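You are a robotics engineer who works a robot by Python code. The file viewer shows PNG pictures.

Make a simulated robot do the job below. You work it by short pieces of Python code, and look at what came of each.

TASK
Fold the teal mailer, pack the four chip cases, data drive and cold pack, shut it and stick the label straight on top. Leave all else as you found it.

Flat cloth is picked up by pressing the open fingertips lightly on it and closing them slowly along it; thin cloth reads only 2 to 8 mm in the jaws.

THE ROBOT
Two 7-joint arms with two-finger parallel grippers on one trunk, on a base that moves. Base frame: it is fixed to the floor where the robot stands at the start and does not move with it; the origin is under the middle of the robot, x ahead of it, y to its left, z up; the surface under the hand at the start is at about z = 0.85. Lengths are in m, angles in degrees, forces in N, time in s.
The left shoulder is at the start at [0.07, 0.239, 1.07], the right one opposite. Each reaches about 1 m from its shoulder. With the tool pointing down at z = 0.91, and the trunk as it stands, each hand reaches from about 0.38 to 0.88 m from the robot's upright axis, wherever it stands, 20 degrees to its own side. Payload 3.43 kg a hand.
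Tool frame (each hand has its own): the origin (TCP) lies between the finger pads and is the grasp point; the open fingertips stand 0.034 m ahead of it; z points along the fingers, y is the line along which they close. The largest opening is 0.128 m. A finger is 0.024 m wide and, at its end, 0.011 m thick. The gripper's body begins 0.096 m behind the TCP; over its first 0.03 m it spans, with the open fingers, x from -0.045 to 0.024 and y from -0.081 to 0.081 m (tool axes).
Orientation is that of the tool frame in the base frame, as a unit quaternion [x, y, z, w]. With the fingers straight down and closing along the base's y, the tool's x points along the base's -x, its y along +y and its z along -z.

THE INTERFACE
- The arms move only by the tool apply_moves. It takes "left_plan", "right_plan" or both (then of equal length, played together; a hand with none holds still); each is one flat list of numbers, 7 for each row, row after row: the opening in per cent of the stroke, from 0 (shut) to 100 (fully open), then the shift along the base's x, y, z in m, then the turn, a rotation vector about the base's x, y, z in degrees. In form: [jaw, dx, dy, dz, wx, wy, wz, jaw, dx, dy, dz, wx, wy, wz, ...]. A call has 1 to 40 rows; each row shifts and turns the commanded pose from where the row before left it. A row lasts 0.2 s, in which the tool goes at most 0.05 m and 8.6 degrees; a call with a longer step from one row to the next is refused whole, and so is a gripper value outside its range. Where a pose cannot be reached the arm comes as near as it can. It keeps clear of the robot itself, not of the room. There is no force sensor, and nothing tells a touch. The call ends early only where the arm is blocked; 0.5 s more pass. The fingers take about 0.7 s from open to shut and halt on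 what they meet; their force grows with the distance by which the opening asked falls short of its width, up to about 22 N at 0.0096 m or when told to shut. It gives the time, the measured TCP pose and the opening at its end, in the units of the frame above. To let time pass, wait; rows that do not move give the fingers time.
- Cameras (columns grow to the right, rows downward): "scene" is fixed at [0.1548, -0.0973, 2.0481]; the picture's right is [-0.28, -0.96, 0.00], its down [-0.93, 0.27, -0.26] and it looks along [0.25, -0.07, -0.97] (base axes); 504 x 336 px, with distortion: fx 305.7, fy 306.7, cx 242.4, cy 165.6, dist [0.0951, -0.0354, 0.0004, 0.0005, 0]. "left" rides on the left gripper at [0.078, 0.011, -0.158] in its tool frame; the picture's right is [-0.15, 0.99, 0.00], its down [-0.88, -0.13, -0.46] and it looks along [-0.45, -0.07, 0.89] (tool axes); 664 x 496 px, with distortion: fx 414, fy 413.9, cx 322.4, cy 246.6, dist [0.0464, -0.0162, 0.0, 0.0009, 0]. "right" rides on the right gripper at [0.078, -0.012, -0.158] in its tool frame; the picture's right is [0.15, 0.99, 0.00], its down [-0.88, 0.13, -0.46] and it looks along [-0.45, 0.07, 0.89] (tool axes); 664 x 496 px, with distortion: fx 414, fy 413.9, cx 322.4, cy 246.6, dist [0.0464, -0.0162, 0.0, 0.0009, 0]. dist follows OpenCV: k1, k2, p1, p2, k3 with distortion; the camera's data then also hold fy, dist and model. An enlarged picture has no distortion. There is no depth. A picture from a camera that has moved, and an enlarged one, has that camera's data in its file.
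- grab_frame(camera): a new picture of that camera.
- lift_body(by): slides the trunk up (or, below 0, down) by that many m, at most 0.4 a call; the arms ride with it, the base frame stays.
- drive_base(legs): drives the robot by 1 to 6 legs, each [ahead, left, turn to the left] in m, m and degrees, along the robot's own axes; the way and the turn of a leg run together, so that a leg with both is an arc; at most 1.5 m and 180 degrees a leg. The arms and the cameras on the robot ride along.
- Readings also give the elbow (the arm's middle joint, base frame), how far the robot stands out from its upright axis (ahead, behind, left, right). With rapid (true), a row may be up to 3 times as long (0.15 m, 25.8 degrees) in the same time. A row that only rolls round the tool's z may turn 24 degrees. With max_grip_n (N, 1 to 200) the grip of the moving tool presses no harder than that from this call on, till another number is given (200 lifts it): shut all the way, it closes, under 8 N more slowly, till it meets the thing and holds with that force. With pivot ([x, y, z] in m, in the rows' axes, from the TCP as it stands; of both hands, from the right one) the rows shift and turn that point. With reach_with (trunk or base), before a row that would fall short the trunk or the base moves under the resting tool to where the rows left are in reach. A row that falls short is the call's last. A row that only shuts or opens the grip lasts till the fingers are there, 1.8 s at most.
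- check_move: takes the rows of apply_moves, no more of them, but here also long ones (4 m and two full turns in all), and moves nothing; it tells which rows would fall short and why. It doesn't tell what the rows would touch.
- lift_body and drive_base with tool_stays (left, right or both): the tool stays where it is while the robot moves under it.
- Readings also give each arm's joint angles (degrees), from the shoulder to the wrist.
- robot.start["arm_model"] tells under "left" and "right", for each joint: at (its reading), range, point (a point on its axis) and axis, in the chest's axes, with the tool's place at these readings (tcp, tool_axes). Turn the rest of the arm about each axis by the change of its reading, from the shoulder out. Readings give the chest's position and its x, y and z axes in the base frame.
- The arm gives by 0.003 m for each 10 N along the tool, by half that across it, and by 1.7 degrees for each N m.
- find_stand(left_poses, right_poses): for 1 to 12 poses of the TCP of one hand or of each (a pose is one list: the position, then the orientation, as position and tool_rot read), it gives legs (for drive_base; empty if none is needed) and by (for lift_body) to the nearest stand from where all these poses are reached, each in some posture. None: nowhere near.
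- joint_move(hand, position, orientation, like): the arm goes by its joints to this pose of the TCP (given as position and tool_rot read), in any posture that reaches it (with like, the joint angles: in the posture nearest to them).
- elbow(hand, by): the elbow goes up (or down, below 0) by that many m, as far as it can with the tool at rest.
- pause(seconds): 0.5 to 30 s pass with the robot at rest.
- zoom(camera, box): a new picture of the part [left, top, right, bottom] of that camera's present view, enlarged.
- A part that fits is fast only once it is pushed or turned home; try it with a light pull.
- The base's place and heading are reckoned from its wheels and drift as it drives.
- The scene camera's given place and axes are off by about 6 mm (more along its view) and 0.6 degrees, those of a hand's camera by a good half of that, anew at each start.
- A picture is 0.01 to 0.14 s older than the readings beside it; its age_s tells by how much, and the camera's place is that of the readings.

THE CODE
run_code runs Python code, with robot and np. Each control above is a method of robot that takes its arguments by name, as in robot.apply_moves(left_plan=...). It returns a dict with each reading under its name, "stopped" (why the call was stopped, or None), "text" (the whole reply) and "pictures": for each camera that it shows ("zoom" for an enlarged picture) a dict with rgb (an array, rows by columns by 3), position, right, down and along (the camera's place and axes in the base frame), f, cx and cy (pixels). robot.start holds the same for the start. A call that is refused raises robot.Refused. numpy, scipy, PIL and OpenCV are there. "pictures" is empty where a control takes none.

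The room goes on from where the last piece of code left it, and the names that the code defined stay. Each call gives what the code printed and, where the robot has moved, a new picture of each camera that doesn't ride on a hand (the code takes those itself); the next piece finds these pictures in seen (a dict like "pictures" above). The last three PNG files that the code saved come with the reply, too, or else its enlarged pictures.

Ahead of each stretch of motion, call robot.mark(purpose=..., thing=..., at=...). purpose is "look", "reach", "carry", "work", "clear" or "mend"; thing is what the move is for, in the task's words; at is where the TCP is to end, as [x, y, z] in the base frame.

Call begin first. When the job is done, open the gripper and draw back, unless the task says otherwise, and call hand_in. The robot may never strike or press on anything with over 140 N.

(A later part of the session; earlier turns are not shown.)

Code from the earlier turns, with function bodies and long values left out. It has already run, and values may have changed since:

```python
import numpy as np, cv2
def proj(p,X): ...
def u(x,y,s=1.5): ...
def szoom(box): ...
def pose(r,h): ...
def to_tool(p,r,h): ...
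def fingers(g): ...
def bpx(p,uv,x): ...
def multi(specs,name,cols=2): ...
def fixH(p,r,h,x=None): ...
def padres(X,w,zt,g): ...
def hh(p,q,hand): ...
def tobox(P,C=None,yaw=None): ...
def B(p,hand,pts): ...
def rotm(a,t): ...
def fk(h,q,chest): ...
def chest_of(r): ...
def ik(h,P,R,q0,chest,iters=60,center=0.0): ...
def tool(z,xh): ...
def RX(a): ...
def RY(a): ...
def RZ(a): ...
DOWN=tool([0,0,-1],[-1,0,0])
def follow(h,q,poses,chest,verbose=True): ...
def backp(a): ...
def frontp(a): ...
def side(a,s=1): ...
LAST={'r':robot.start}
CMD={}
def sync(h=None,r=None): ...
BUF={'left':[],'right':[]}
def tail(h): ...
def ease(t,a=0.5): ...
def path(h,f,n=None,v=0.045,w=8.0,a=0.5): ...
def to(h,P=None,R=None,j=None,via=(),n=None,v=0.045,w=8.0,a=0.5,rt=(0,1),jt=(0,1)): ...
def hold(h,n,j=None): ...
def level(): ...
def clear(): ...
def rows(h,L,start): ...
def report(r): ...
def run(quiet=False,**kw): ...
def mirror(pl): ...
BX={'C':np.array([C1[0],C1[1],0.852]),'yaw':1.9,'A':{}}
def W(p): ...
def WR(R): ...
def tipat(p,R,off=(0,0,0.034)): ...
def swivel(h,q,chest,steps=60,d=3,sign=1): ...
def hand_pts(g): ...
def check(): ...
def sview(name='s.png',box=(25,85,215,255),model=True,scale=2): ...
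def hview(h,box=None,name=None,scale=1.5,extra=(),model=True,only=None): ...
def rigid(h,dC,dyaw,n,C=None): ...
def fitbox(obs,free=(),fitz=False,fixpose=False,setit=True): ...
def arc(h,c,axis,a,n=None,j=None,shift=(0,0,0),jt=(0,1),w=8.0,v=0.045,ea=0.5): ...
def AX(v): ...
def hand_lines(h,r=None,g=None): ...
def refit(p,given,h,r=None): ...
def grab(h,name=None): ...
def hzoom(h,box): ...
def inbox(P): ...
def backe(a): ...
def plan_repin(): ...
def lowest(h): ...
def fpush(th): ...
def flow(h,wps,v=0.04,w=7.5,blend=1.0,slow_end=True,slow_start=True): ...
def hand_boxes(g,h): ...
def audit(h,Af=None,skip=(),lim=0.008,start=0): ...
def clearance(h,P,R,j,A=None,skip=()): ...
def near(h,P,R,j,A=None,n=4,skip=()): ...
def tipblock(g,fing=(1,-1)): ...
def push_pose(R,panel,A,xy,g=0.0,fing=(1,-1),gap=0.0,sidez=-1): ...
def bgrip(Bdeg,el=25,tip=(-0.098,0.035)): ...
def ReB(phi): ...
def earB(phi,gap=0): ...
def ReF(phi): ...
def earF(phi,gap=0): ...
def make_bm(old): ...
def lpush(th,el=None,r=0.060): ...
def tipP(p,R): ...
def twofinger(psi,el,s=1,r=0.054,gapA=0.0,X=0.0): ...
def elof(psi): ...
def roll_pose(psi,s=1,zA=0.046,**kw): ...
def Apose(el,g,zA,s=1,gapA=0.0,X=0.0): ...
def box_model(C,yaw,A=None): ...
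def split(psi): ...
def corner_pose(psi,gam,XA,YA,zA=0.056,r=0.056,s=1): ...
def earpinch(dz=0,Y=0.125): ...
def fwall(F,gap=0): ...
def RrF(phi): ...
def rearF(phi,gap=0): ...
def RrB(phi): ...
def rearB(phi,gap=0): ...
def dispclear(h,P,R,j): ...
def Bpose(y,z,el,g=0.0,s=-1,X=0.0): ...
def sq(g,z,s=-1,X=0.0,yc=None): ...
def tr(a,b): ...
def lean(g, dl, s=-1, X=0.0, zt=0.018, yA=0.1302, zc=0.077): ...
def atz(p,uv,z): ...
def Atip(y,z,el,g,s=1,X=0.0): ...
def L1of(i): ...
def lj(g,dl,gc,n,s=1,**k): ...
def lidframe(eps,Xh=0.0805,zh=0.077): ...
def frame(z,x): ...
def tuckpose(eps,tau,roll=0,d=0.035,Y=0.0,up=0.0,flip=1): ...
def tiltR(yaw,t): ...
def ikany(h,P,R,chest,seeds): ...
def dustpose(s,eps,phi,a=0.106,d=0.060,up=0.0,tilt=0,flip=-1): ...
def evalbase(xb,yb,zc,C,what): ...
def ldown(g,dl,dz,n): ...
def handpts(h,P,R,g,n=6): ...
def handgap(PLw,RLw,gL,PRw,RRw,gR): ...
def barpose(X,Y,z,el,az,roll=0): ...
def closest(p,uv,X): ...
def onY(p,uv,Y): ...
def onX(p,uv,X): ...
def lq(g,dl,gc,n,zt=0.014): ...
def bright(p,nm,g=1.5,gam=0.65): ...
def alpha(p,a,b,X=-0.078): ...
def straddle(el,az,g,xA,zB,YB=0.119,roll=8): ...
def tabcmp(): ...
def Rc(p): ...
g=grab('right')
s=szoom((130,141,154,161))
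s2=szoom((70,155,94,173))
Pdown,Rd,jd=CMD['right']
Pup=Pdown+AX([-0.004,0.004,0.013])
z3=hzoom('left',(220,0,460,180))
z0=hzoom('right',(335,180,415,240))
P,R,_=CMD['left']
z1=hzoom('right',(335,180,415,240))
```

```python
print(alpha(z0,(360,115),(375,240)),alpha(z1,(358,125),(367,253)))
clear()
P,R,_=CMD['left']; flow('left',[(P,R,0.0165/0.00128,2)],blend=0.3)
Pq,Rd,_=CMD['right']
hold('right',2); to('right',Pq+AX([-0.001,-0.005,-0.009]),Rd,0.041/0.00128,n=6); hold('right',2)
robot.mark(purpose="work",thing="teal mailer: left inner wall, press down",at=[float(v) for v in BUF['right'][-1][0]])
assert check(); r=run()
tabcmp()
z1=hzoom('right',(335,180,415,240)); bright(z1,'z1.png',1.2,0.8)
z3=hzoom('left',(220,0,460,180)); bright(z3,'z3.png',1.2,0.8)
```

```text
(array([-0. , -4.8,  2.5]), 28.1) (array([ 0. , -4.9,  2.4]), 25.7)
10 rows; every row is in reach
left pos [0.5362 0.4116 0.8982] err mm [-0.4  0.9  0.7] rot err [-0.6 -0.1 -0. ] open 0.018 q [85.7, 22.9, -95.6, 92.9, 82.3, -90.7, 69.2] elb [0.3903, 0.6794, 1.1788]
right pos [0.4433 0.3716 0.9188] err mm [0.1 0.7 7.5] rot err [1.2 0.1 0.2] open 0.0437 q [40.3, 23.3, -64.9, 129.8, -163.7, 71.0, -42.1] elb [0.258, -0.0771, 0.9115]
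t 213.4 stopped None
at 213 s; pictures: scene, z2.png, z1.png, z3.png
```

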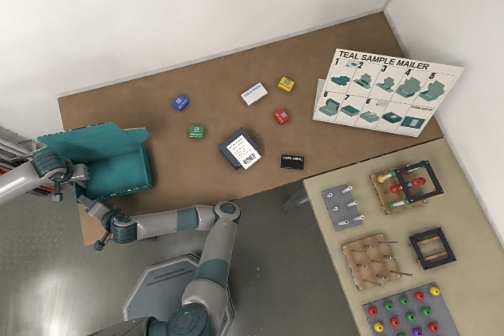

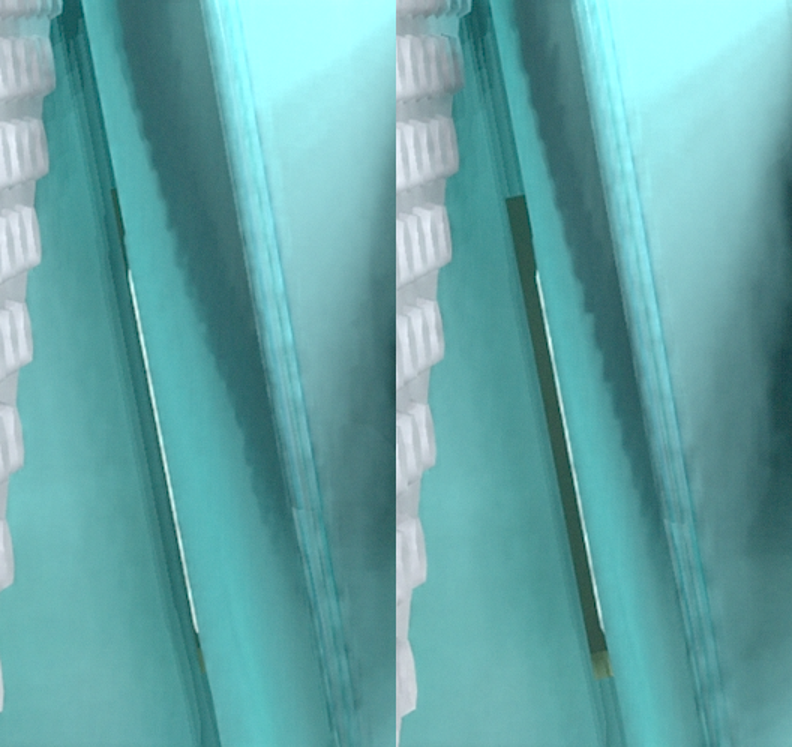

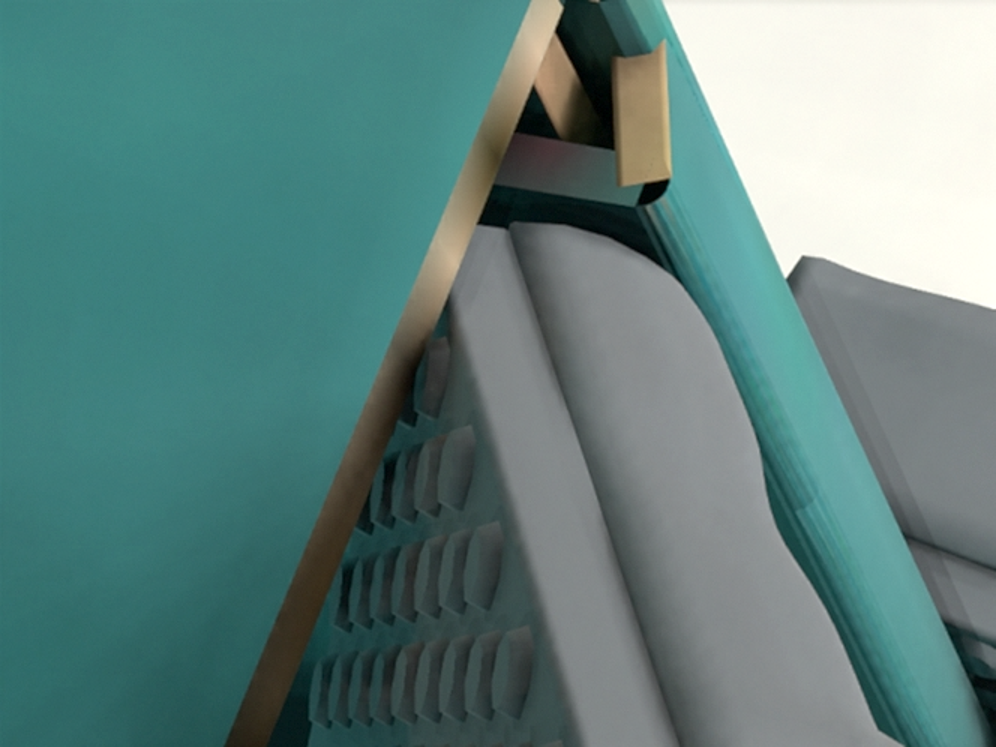

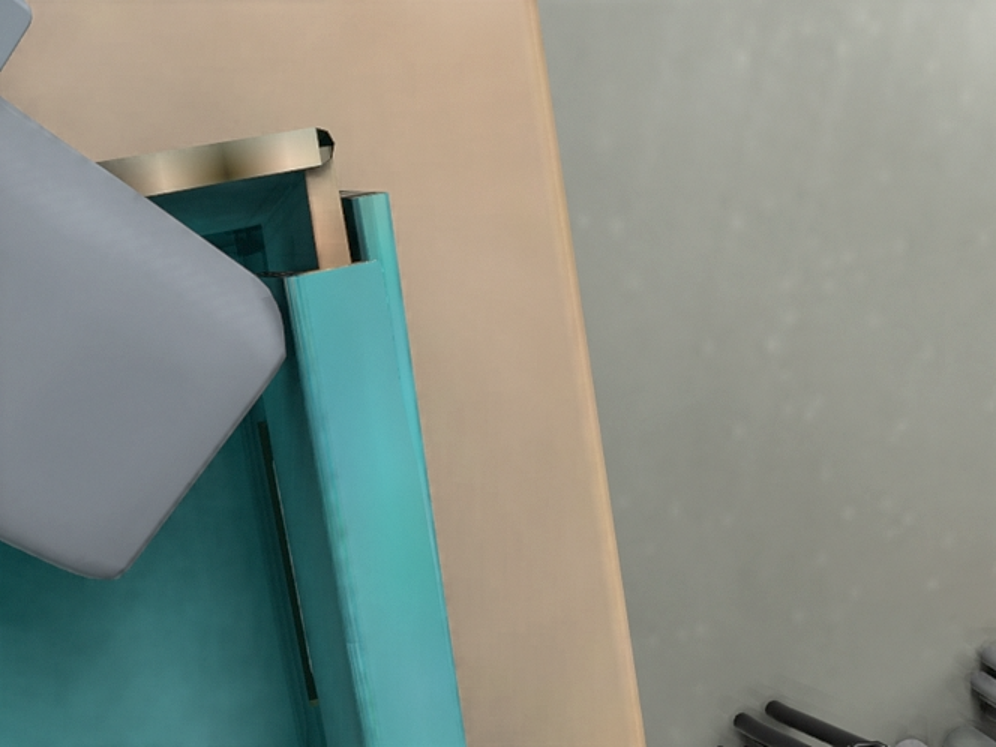

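```python
for uv in[(292,278),(345,640),(385,193),(462,747),(318,128)]: print(np.round(atz(z3,u(*uv),0.079),4))
print(np.round(inbox(pose(LAST['r'],'left')[0]-CMD['left'][0]+BX['C']),4))
PLq,RLq,_=CMD['left']
for el,az in[(30,50),(30,56),(33,56),(30,62),(27,62)]:
    P,R=barpose(-0.056,0.1275,0.078,el,az,-4); print(el,az,handgap(PLq,RLq,0.018,P,R,0),near('right',P,R,0,dict(F=88,L2=90,L3=90),2,skip=('L1','L2','L3','FL')),np.round(ik('right',P,R,LAST['r']['right_joint angles'],chest_of(LAST['r']))[0]))
```

```text
[-0.0709  0.1238  0.079 ]
[-0.0455  0.1232  0.079 ]
[-0.0752  0.1311  0.079 ]
[-0.0355  0.1309  0.079 ]
[-0.0798  0.1272  0.079 ]
[-0.0004  0.0009  0.0007]
30 50 (0.007, 'cam') [(12.8, ('F', 'finger-1')), (21.5, ('F', 'finger+1'))] [  67.   26.  -90.  125. -163.   59.  -30.]
30 56 (0.009, 'wrist') [(9.4, ('F', 'body')), (13.3, ('F', 'finger-1'))] [  77.   27. -100.  124. -163.   47.  -25.]
33 56 (0.004, 'cam') [(13.9, ('F', 'finger-1')), (14.9, ('F', 'body'))] [  87.   25. -110.  123. -163.   45.  -15.]
30 62 (0.001, 'wrist') [(4.4, ('F', 'body')), (13.9, ('F', 'finger-1'))] [  83.   28. -107.  121. -163.   37.  -23.]
27 62 (0.004, 'wrist') [(-2.5, ('F', 'body')), (11.7, ('F', 'finger-1'))] [  76.   30.  -99.  122. -163.   37.  -30.]
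at 213 s; pictures: none, as the robot has not moved
```

```python
BX['C']=W([0.007,0,0])
for el,az in[(27,50),(27,54),(25,52),(29,52)]:
    P,R=barpose(-0.068,0.1245,0.078,el,az,-4); print(el,az,handgap(PLq,RLq,0.018,P,R,0),near('right',P,R,0,dict(F=88,L2=90,L3=90),2,skip=('L1','L2','L3','FL')))
clear()
P0,R0_,j0=CMD['right']
E_,A_=27,52
Pa,Ra,_,_=straddle(33,46,0.044,-0.104,0.092,YB=0.10)
Pb,Rb=barpose(-0.103,0.098,0.100,30,50,2)
Pc_,Rc_=barpose(-0.068,0.1245,0.096,E_,A_,-4)
Pd,Rd=barpose(-0.068,0.1245,0.088,E_,A_,-4)
flow('right',[(P0+AX([-0.004,0,0.02]),R0_,0.046/0.00128,2),(Pa,Ra,0.040/0.00128,1.5),(Pb,Rb,0,3),(Pb,Rb,0,1),(Pc_,Rc_,0,3),(Pd,Rd,0,1.5)],blend=0.5)
for i,(P,R,j) in enumerate(BUF['right']): print(i,handgap(PLq,RLq,0.018,P,R,j*0.00128),near('right',P,R,j,dict(F=88,L2=90,L3=90),2))
print(check())
```

```text
27 50 (0.02, 'cam') [(4.5, ('F', 'finger-1')), (14.3, ('F', 'finger+1'))]
27 54 (0.021, 'wrist') [(4.6, ('F', 'finger-1')), (13.9, ('F', 'finger+1'))]
25 52 (0.025, 'cam') [(4.4, ('F', 'finger-1')), (13.9, ('F', 'finger+1'))]
29 52 (0.015, 'cam') [(4.7, ('F', 'finger-1')), (14.2, ('F', 'finger+1'))]
0 (0.038, 'cam') [(-1.5, ('F', 'finger+1')), (-1.1, ('F', 'finger-1'))]
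1 (0.038, 'cam') [(1.3, ('F', 'finger-1')), (1.7, ('L3', 'finger+1'))]
2 (0.047, 'cam') [(7.9, ('F', 'finger-1')), (8.7, ('F', 'finger+1'))]
3 (0.057, 'cam') [(12.4, ('F', 'finger+1')), (15.9, ('F', 'finger-1'))]
4 (0.055, 'cam') [(10.8, ('F', 'finger-1')), (18.0, ('F', 'finger+1'))]
5 (0.052, 'cam') [(10.8, ('F', 'finger-1')), (23.5, ('F', 'finger+1'))]
6 (0.049, 'cam') [(19.6, ('F', 'finger-1')), (28.5, ('F', 'finger+1'))]
7 (0.049, 'cam') [(20.5, ('F', 'finger-1')), (28.8, ('F', 'finger+1'))]
8 (0.043, 'cam') [(18.9, ('F', 'finger-1')), (24.7, ('L2', 'finger-1'))]
9 (0.032, 'cam') [(15.7, ('L2', 'finger-1')), (16.6, ('L3', 'finger-1'))]
10 (0.02, 'cam') [(13.3, ('L2', 'finger-1')), (14.4, ('L1', 'finger-1'))]
11 (0.019, 'cam') [(9.2, ('L2', 'finger-1')), (10.2, ('L1', 'finger-1'))]
12 (0.019, 'cam') [(5.3, ('L2', 'finger-1')), (6.4, ('L1', 'finger-1'))]
13 rows; every row is in reach
True
at 213 s; pictures: scene
```

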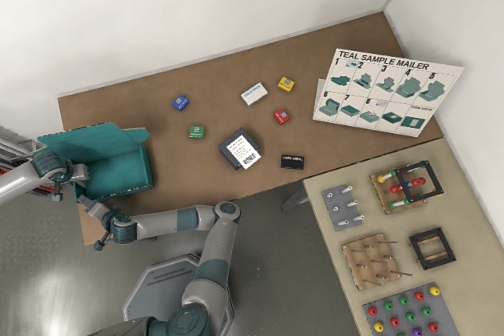

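```python
clear()
E_,A_,X_=26,52,-0.064
flow('right',[(P0+AX([-0.004,0,0.02]),R0_,0.046/0.00128,2),(Pa,Ra,0.036/0.00128,1.5),(Pb,Rb,0,3)],blend=0.5)
assert check()
Pd,Rd=barpose(X_,0.1245,0.088,E_,A_,-4)
robot.mark(purpose="mend",thing="teal mailer: top of the left inner wall",at=[float(v) for v in Pd])
r=run(quiet=True); print(r['right_opening'])
if r['right_opening']>0.003: hold('right',2)
to('right',Pd,Rd,0,via=[barpose(X_-0.003,0.1245,0.104,E_,A_,-4)[0]],n=4)
assert check(); r=run()
tabcmp()
z1=hzoom('right',(215,140,335,230)); bright(z1,'z1.png',1.2,0.8)
z3=hview('left',box=(220,0,460,180),name='z3.png',extra=hand_lines('right'),only=('L2',))
```

```text
7 rows; every row is in reach
0.0001
4 rows; every row is in reach
left pos [0.5364 0.4114 0.898 ] err mm [-0.2  0.7  0.5] rot err [-0.6  0.  -0.1] open 0.018 q [85.7, 22.9, -95.6, 93.0, 82.4, -90.8, 69.3] elb [0.3892, 0.6812, 1.177]
right pos [0.4638 0.3941 0.9621] err mm [-1.3  1.   1.8] rot err [ 0.3 -0.2  0.1] open 0.0001 q [47.1, 24.4, -66.7, 127.4, -159.9, 61.2, -54.5] elb [0.2901, -0.086, 0.9487]
t 216.8 stopped None
at 217 s; pictures: scene, z2.png, z1.png, z3.png
```

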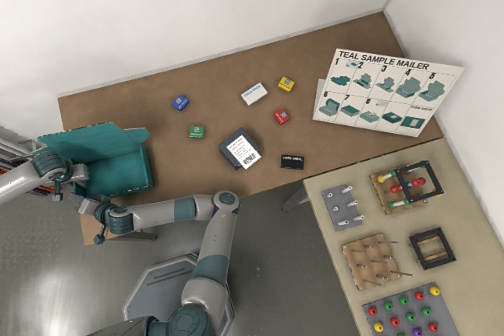

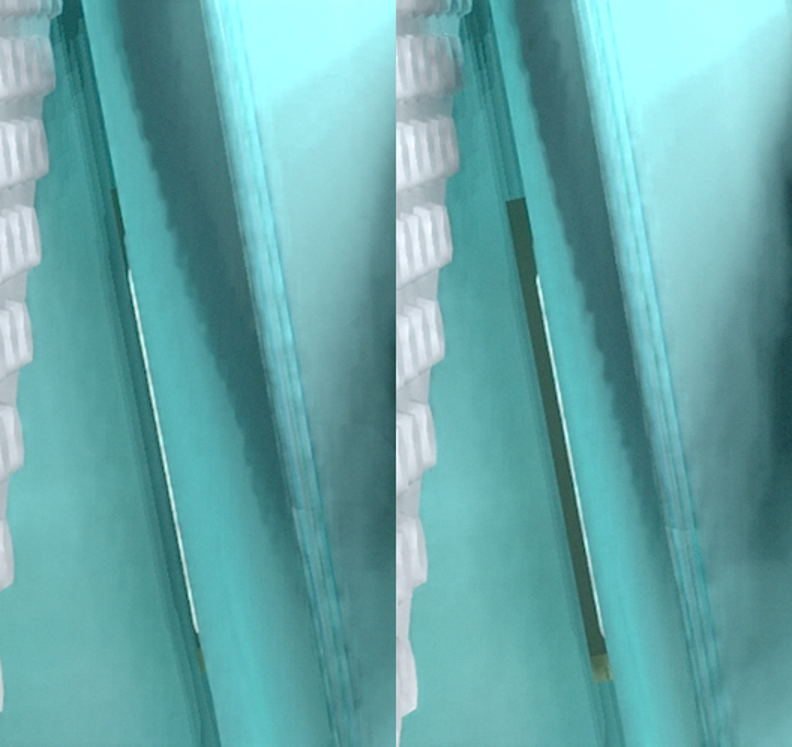

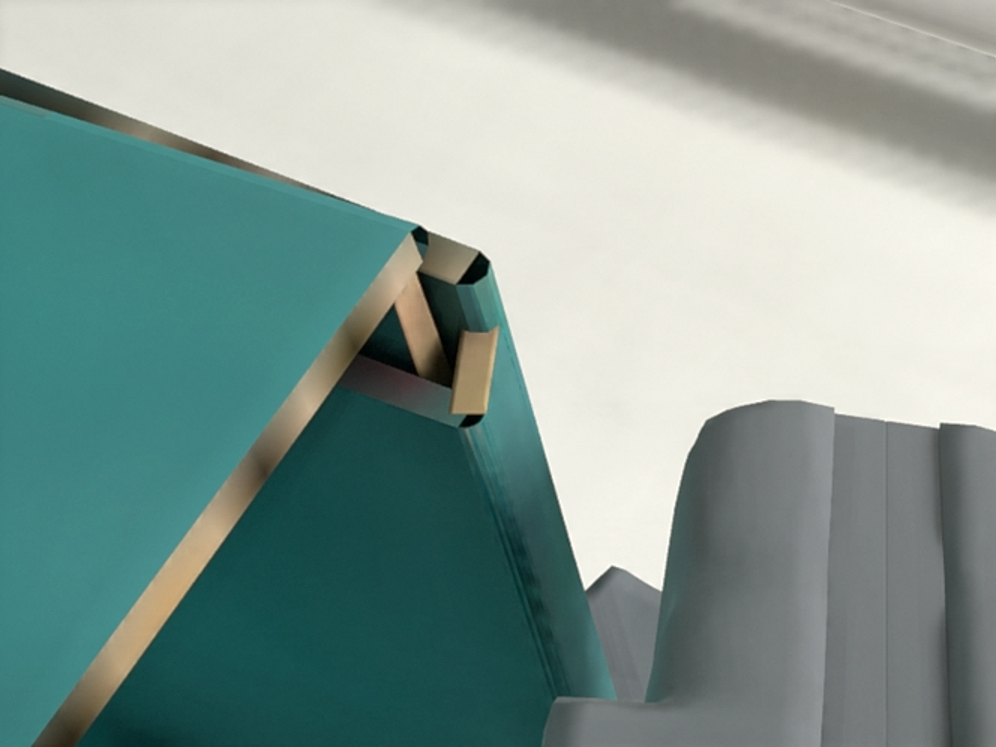

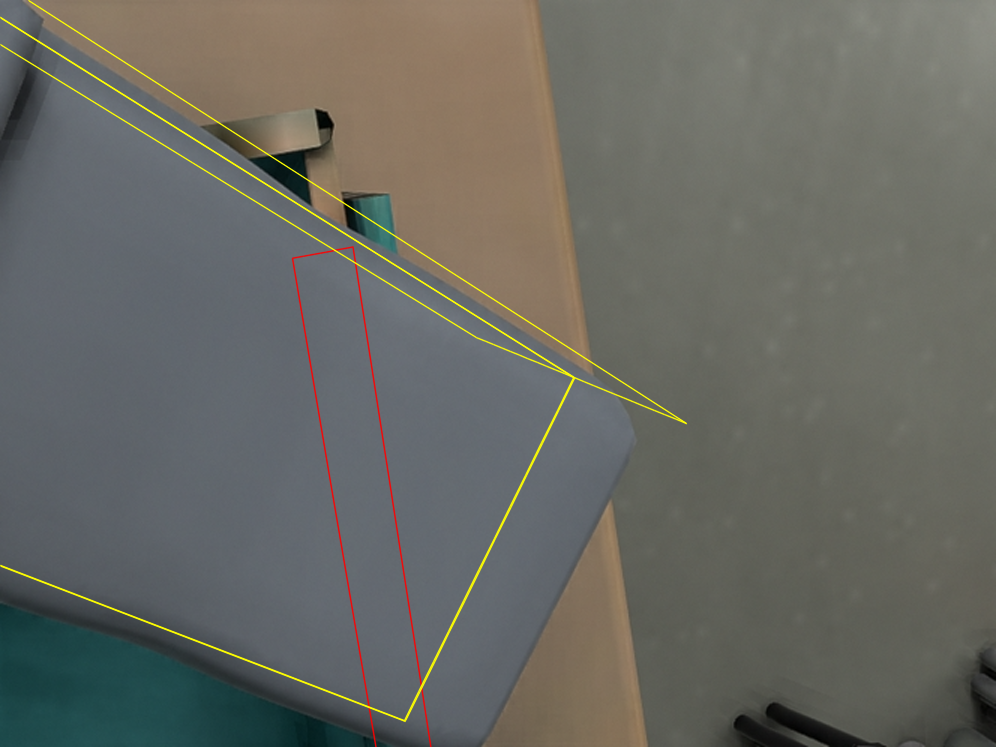

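```python
print(alpha(z1,(462,331),(451,413)))
zb=hzoom('left',(295,240,345,315))
clear()
flow('right',[barpose(X_,0.1245,0.079,E_,A_,-4)+(0,2),barpose(X_,0.1205,0.0675,E_,A_,-4)+(0,5)],blend=0.5); hold('right',4)
robot.mark(purpose="work",thing="teal mailer: left inner wall, press down",at=[float(v) for v in BUF['right'][-1][0]])
assert check(); r=run()
tabcmp()
z1=hzoom('right',(230,150,330,225)); bright(z1,'z1.png',1.2,0.8)
z3=hzoom('left',(220,0,460,180)); bright(z3,'z3.png',1.2,0.8)
```

```text
(array([ 0. , -5.1,  2.4]), 25.2)
12 rows; every row is in reach
left pos [0.5361 0.4114 0.8977] err mm [-0.5  0.7  0.2] rot err [-0.5  0.  -0.1] open 0.0179 q [85.6, 22.8, -95.7, 92.7, 82.4, -90.7, 69.1] elb [0.388, 0.6779, 1.1778]
right pos [0.4654 0.3922 0.9491] err mm [0.4 3.1 9.3] rot err [ 1.6 -1.2  0.5] open 0.0001 q [44.8, 25.2, -66.9, 126.2, -162.4, 57.1, -55.2] elb [0.2756, -0.0914, 0.9368]
t 219.3 stopped None
at 219 s; pictures: scene, z2.png, z1.png, z3.png
```

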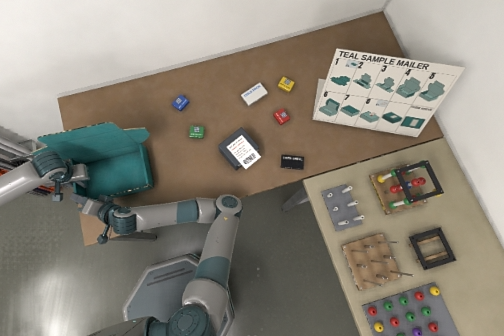

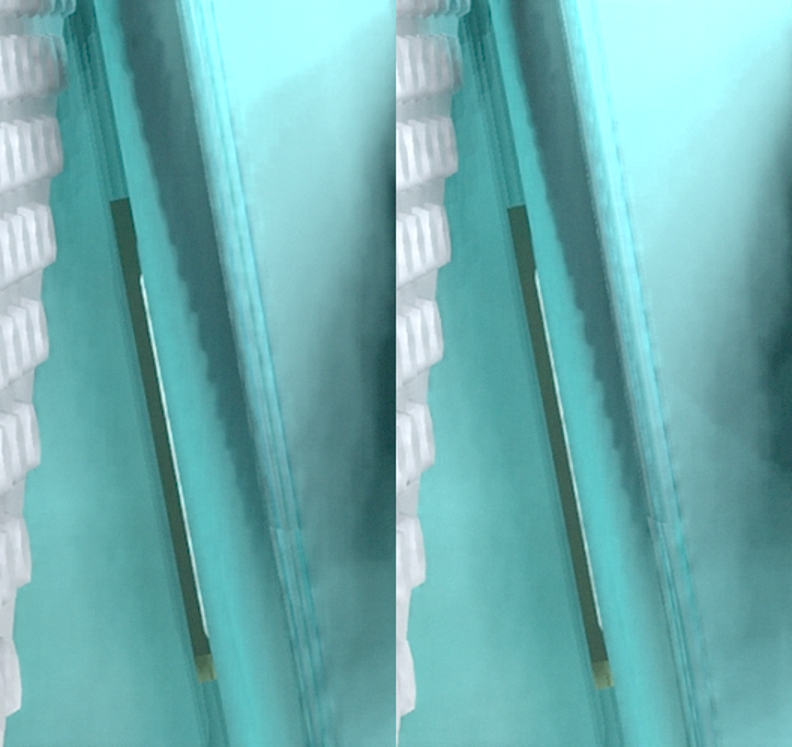

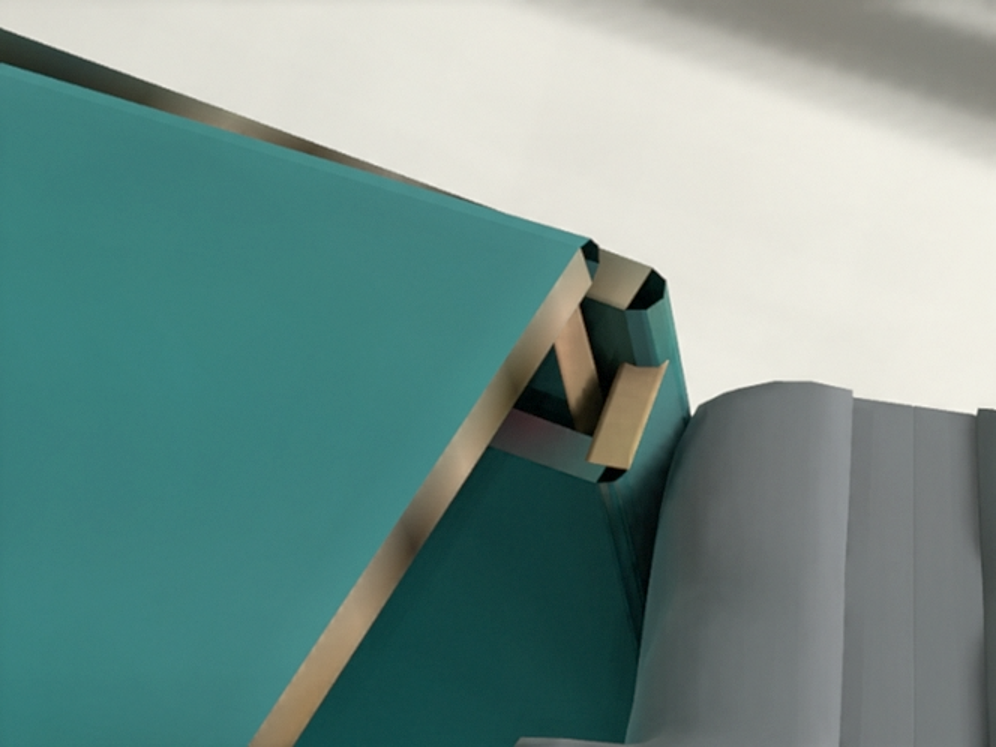

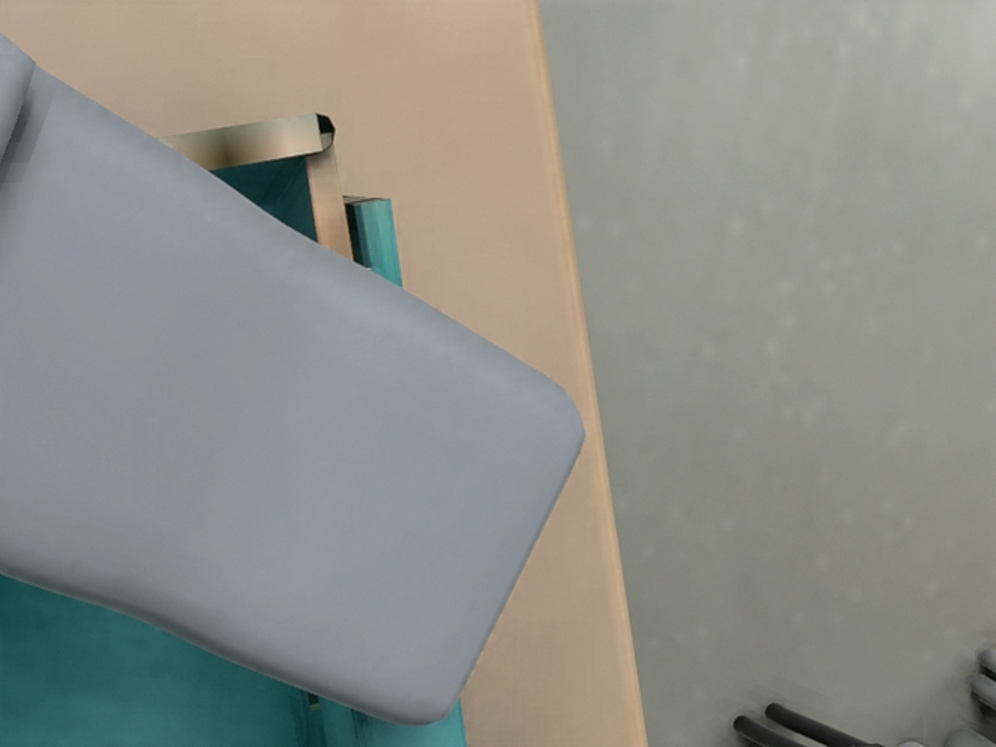

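```python
print(alpha(z1,(622,362),(588,463)))
clear()
flow('right',[barpose(X_,0.1195,0.065,E_,A_,-4)+(0,2)],blend=0.5); hold('right',7)
robot.mark(purpose="work",thing="teal mailer: left inner wall, press down",at=[float(v) for v in BUF['right'][-1][0]])
assert check(); r=run()
z0=hzoom('right',(230,150,330,225)); bright(z0,'z0.png',1.2,0.8); zb=hzoom('left',(295,240,345,315))
P,R=barpose(X_,0.1215,0.092,E_,A_,-4)
to('right',P,R,0,n=4); hold('left',4); 
robot.mark(purpose="clear",thing="teal mailer: left inner wall",at=[float(v) for v in P])
assert check(); r=run(quiet=True)
hold('left',1,j=0.028/0.00128); r=run()
tabcmp()
z1=hzoom('right',(215,140,335,230)); bright(z1,'z1.png',1.2,0.8)
```

```text
(array([ 0. , -5.5,  1.3]), 13.0)
10 rows; every row is in reach
left pos [0.536  0.4114 0.8977] err mm [-0.6  0.7  0.2] rot err [-0.6 -0.1 -0.1] open 0.0179 q [85.6, 22.8, -95.7, 92.7, 82.4, -90.7, 69.1] elb [0.388, 0.6779, 1.1778]
right pos [0.4654 0.392  0.9489] err mm [ 0.4  3.9 11.6] rot err [ 1.8 -1.4  0.6] open 0.0001 q [44.6, 25.3, -66.8, 126.1, -162.4, 56.6, -55.3] elb [0.276, -0.0956, 0.9366]
t 221.4 stopped None
4 rows; every row is in reach
left pos [0.5379 0.4115 0.8973] err mm [ 1.3  0.8 -0.2] rot err [-0.1 -0.1 -0. ] open 0.028 q [85.7, 22.7, -95.8, 92.9, 82.2, -91.0, 69.5] elb [0.39, 0.6787, 1.1798]
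right pos [0.4648 0.3926 0.9654] err mm [-0.2  2.5  1.1] rot err [ 0.2 -0.   0.1] open 0.0001 q [47.1, 24.5, -66.4, 127.9, -159.6, 61.7, -54.6] elb [0.2887, -0.0872, 0.9471]
t 223.2 stopped None
at 223 s; pictures: scene, z0.png, z2.png, z1.png
```

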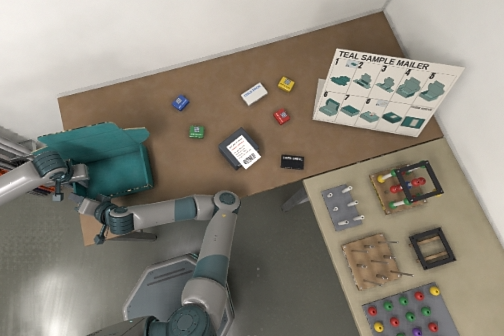

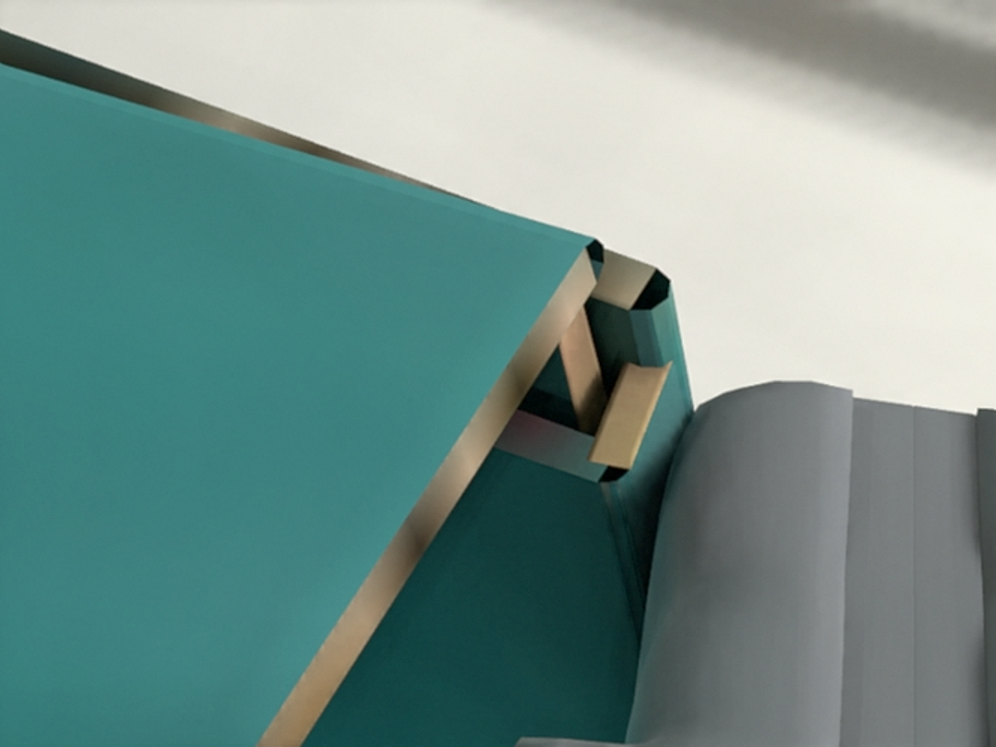

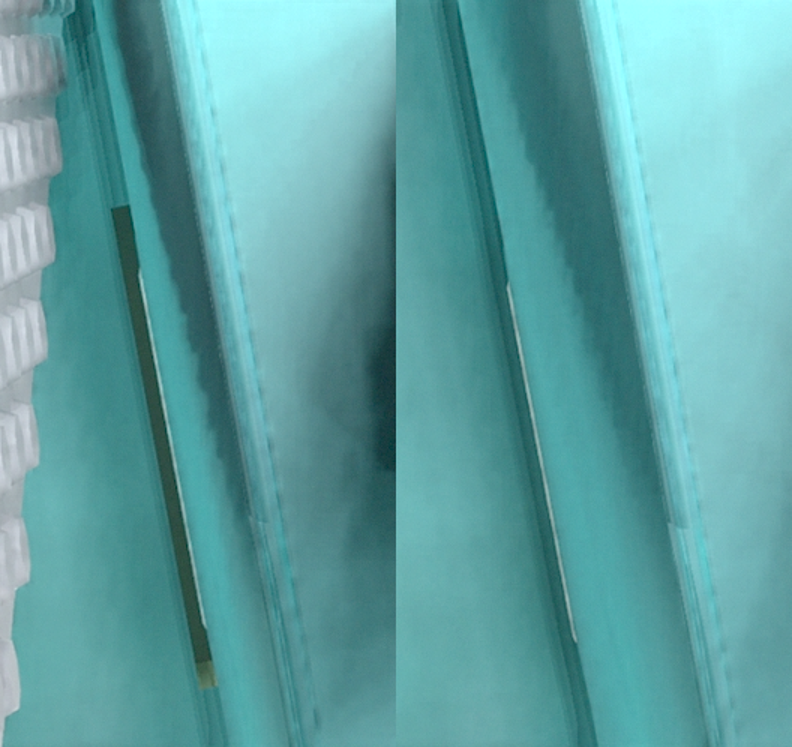

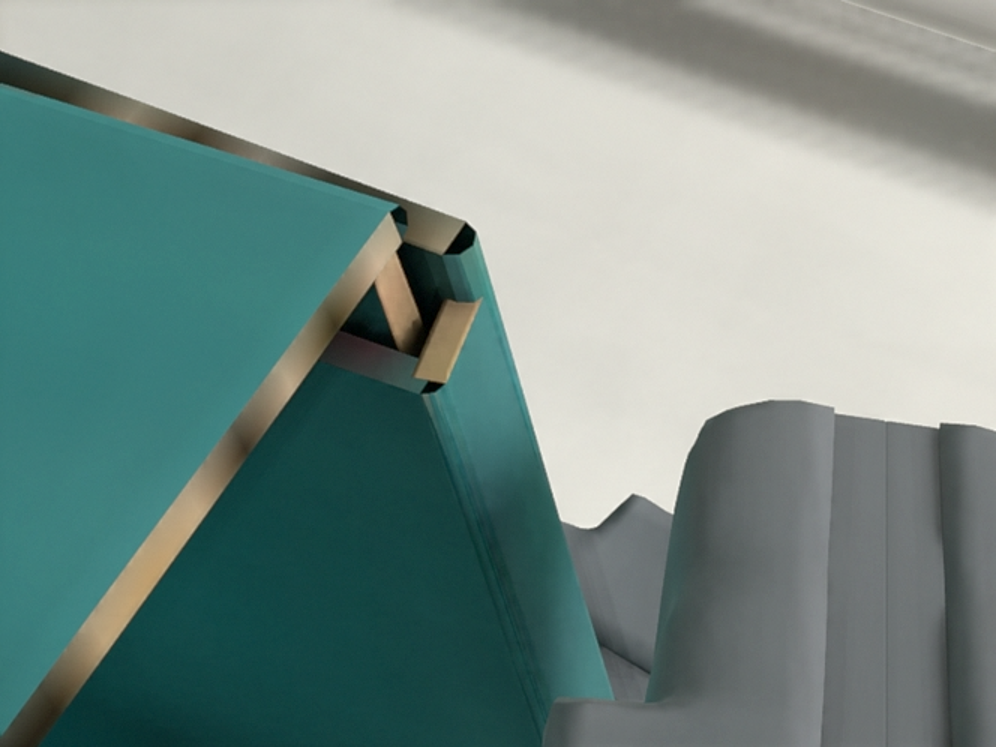

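```python
print(alpha(z1,(443,299),(414,377)))
clear()
BX['A'].update(F=86.5,L1=90,L2=90,L3=90,R2=90,R3=90)
PL,RL,_=CMD['left']
hold('left',2,j=0.034/0.00128)
flow('left',[(PL-RL.apply([0,0,0.085]),RL,0.04/0.00128,3),(np.array([0.47,0.52,1.08]),RZ(25)*DOWN,0.04/0.00128)],blend=1.2)
Rp_=RZ(-40)*DOWN
Pp_=W([-0.04,-0.125,0.105+0.034])
to('right',Pp_,Rp_,0,via=[W([-0.15,0.03,0.15]),W([-0.08,-0.1,0.17])],rt=(0.12,0.95)); level()
for i,((Pa,Ra,ja),(Pb,Rb,_)) in enumerate(zip(BUF['left'],BUF['right'])): print(i,handgap(Pa,Ra,ja*0.00128,Pb,Rb,0),near('right',Pb,Rb,0,None,1),near('left',Pa,Ra,ja,None,2))
print(check())
```

```text
(array([ 0. , -5.3,  1.4]), 14.5)
0 (0.034, 'wrist') [(14.2, ('L2', 'finger-1'))] [(6.6, ('L3', 'finger-1')), (8.2, ('L1', 'finger+1'))]
1 (0.04, 'body') [(22.9, ('F', 'finger-1'))] [(6.6, ('L3', 'finger-1')), (8.2, ('L1', 'finger+1'))]
2 (0.049, 'body') [(28.4, ('F', 'finger-1'))] [(8.6, ('L1', 'finger+1')), (8.6, ('L3', 'finger-1'))]
3 (0.062, 'wrist') [(33.0, ('F', 'finger-1'))] [(9.5, ('L1', 'finger+1')), (10.4, ('L2', 'finger+1'))]
4 (0.065, 'body') [(36.9, ('F', 'finger-1'))] [(10.4, ('L1', 'finger+1')), (11.4, ('L2', 'finger+1'))]
5 (0.065, 'body') [(39.8, ('F', 'finger-1'))] [(24.6, ('L2', 'finger-1')), (24.8, ('L3', 'finger-1'))]
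6 (0.085, 'body') [(41.4, ('F', 'finger-1'))] [(39.3, ('L2', 'finger-1')), (40.4, ('L3', 'finger-1'))]
7 (0.107, 'body') [(41.7, ('F', 'finger-1'))] [(54.0, ('tuck', 'body')), (62.5, ('lid', 'body'))]
8 (0.141, 'body') [(40.9, ('F', 'finger-1'))] [(65.5, ('tuck', 'body')), (84.1, ('lid', 'body'))]
9 (0.181, 'body') [(37.5, ('R2', 'finger-1'))] [(93.0, ('tuck', 'body')), (116.1, ('lid', 'body'))]
10 (0.198, 'body') [(32.7, ('R2', 'finger-1'))] [(108.7, ('tuck', 'body')), (132.6, ('lid', 'body'))]
11 (0.2, 'body') [(29.1, ('R2', 'finger+1'))] [(108.7, ('tuck', 'body')), (132.6, ('lid', 'body'))]
12 (0.206, 'body') [(25.1, ('R2', 'finger+1'))] [(108.7, ('tuck', 'body')), (132.6, ('lid', 'body'))]
13 rows; every row is in reach
True
at 223 s; pictures: scene
```

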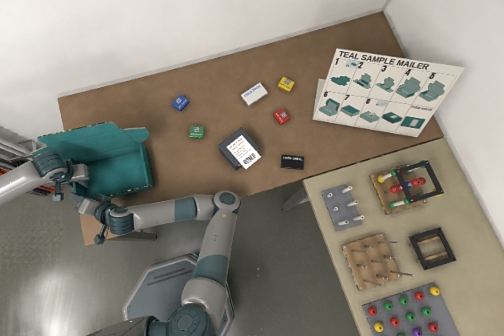

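```python
robot.mark(purpose="reach",thing="teal mailer: top of the right inner wall",at=[float(v) for v in Pp_])
r=run()
z4=sview('z4.png',box=(60,115,180,225))
pr=hview('right',name='r.png',extra=hand_lines('right'),only=('R2','R3','F','B','slotR0','slotR1'))
zc=szoom((76,155,112,208)); bright(zc,'z3.png',1.5,0.7)
```

```text
left pos [0.4695 0.5171 1.0807] err mm [-0.5 -2.9  0.7] rot err [ 0.  -0.1  0.1] open 0.04 q [99.6, 43.6, -85.6, 111.0, 100.2, -97.7, 93.3] elb [0.3113, 0.8162, 1.2678]
right pos [0.4991 0.1621 0.9916] err mm [1.6 1.7 2.1] rot err [0.3 0.2 0. ] open 0.0001 q [82.6, 33.2, -76.5, 105.8, -93.4, 100.4, -68.5] elb [0.3602, -0.1455, 1.1699]
t 226.3 stopped None
at 226 s; pictures: scene, z4.png, r.png, z3.png
```

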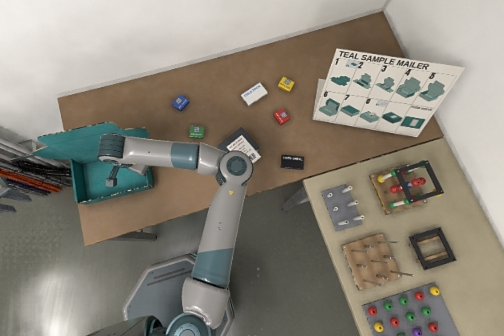

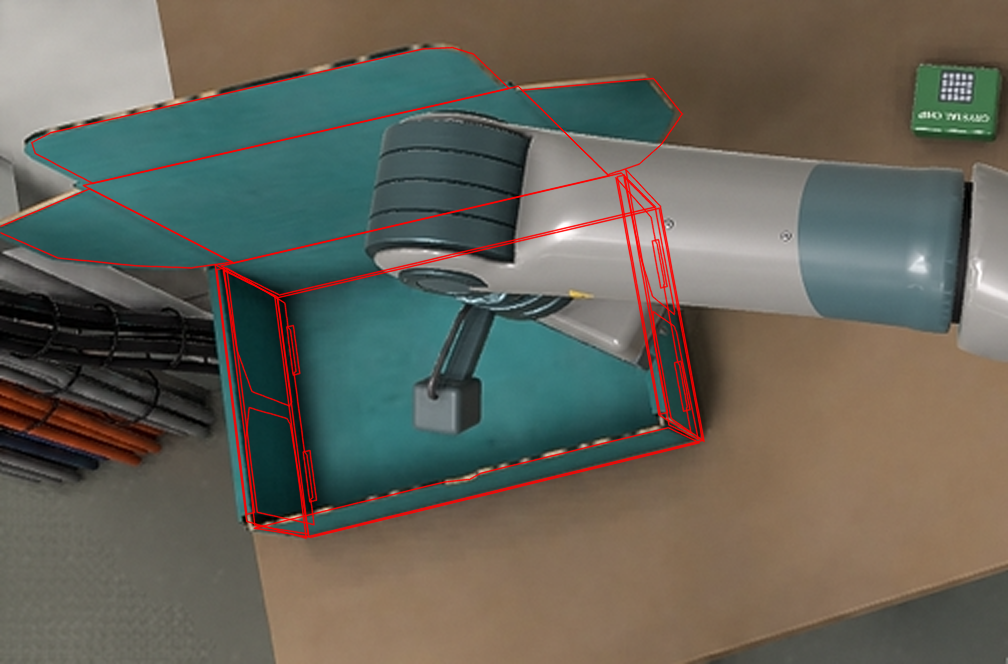

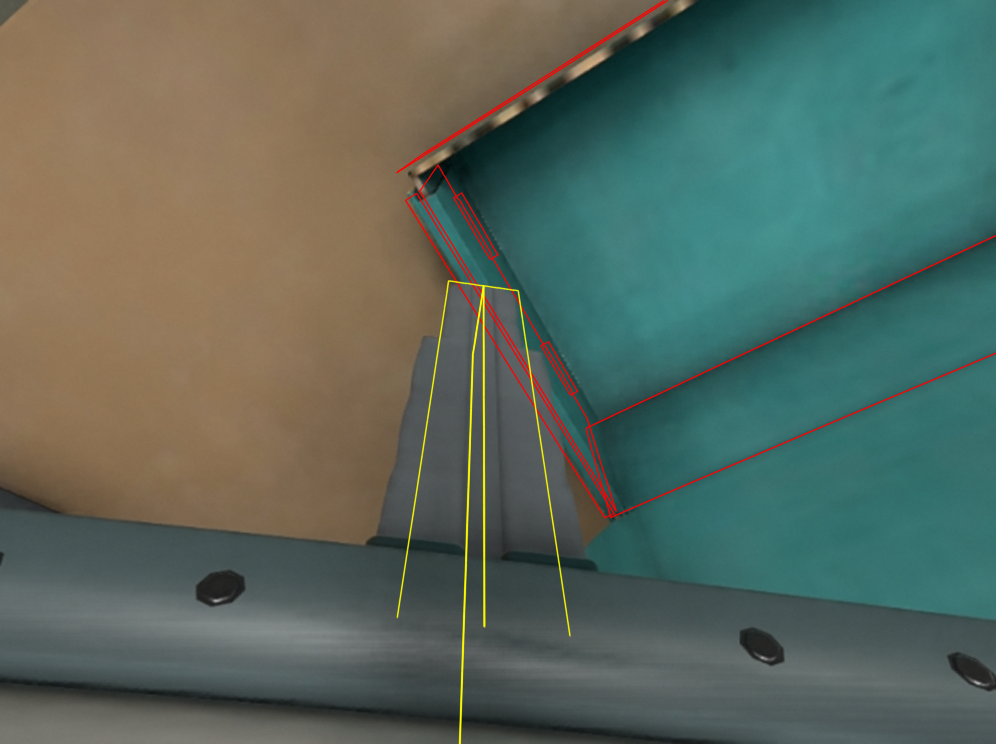

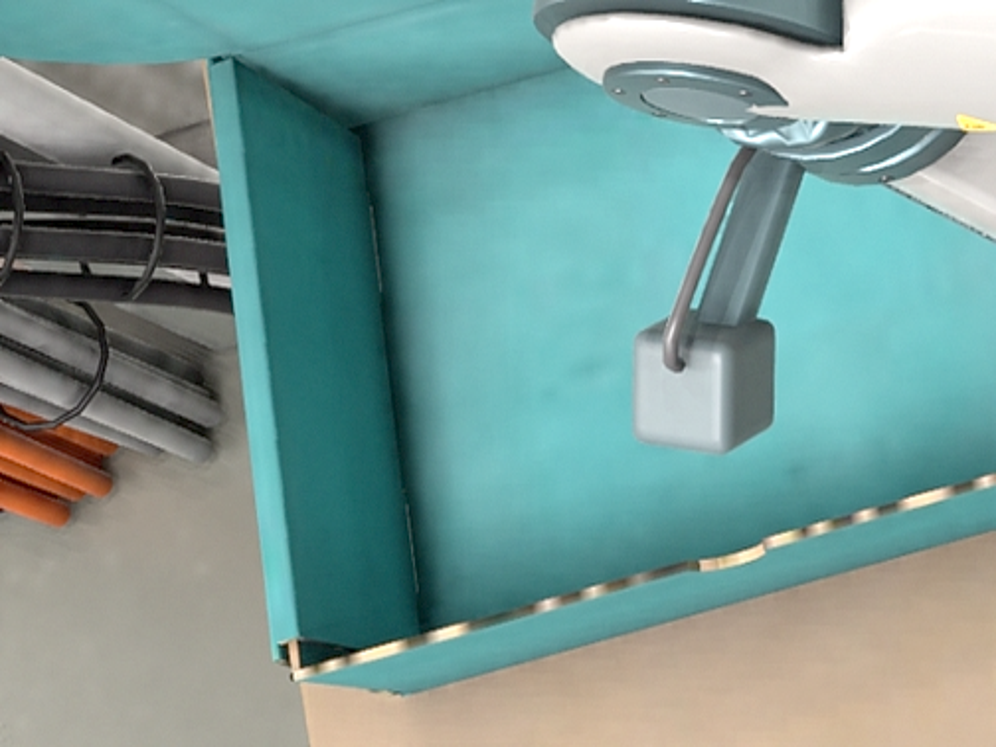

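```python
z1=hzoom('right',(258,100,318,145)); bright(z1,'z1.png',1.4,0.7)
z2=hzoom('right',(280,110,360,185)); bright(z2,'z2.png',1.8,0.6)
```

```text
at 226 s; pictures: z1.png, z2.png
```

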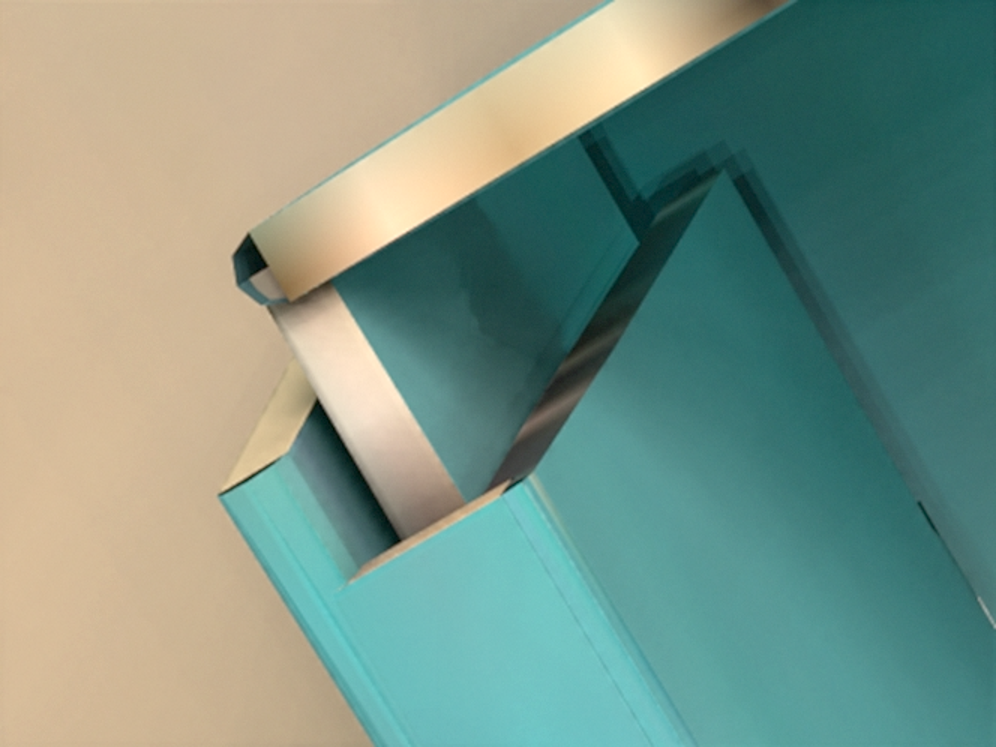

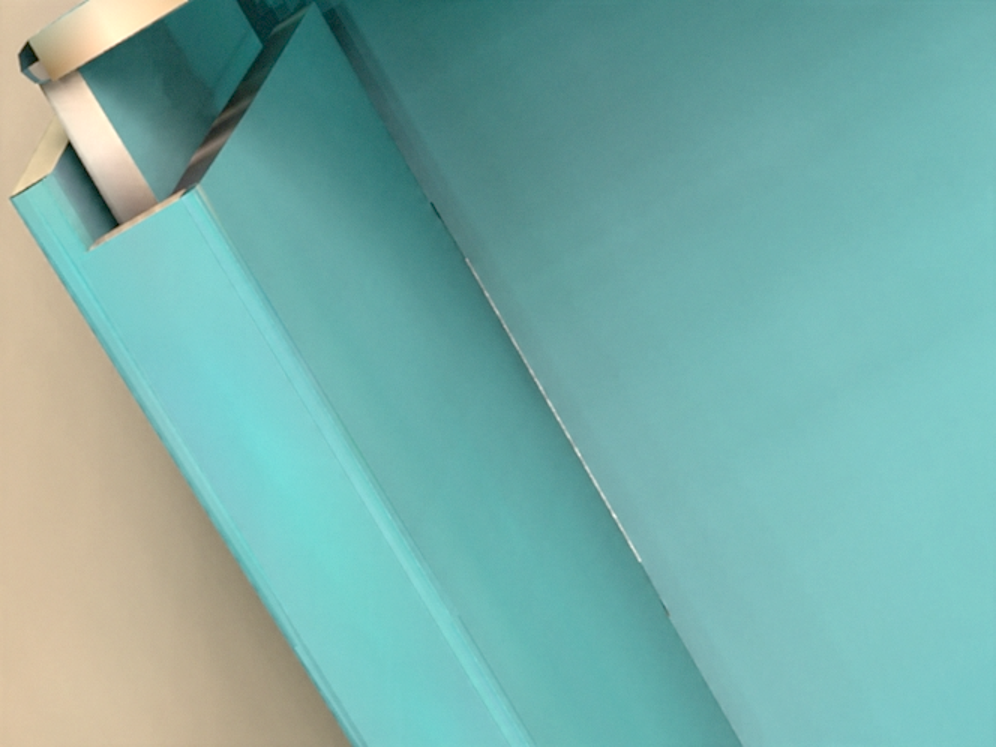

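```python
clear()
flow('right',[(W([-0.04,-0.1235,0.082+0.034]),Rp_,0,2),(W([-0.04,-0.121,0.0665+0.034]),Rp_,0,4)],blend=0.5); hold('right',3)
assert check()
robot.mark(purpose="work",thing="teal mailer: right inner wall, press down",at=[float(v) for v in BUF['right'][-1][0]])
r=run()
c0=proj(grab('right'),W([-0.078,-0.123,0.078])); print(c0)
z1=hzoom('right',(c0[0]-32,c0[1]-24,c0[0]+32,c0[1]+24)); bright(z1,'z1.png',1.4,0.7)
z2=hzoom('right',(270,90,370,185)); bright(z2,'z2.png',1.8,0.6)
```

```text
10 rows; every row is in reach
left pos [0.4696 0.5188 1.0809] err mm [-0.4 -1.2  0.9] rot err [ 0.1 -0.1 -0. ] open 0.04 q [99.4, 43.5, -85.7, 110.8, 100.1, -97.6, 93.1] elb [0.3113, 0.8162, 1.2678]
right pos [0.499  0.1651 0.9613] err mm [ 1.4  0.7 10.3] rot err [ 0.2 -0.1  0.1] open 0.0001 q [80.0, 32.9, -77.8, 105.5, -96.5, 98.4, -68.8] elb [0.3611, -0.1387, 1.1517]
t 228.4 stopped None
[267.8219 146.2951]
at 228 s; pictures: scene, z1.png, z2.png
```

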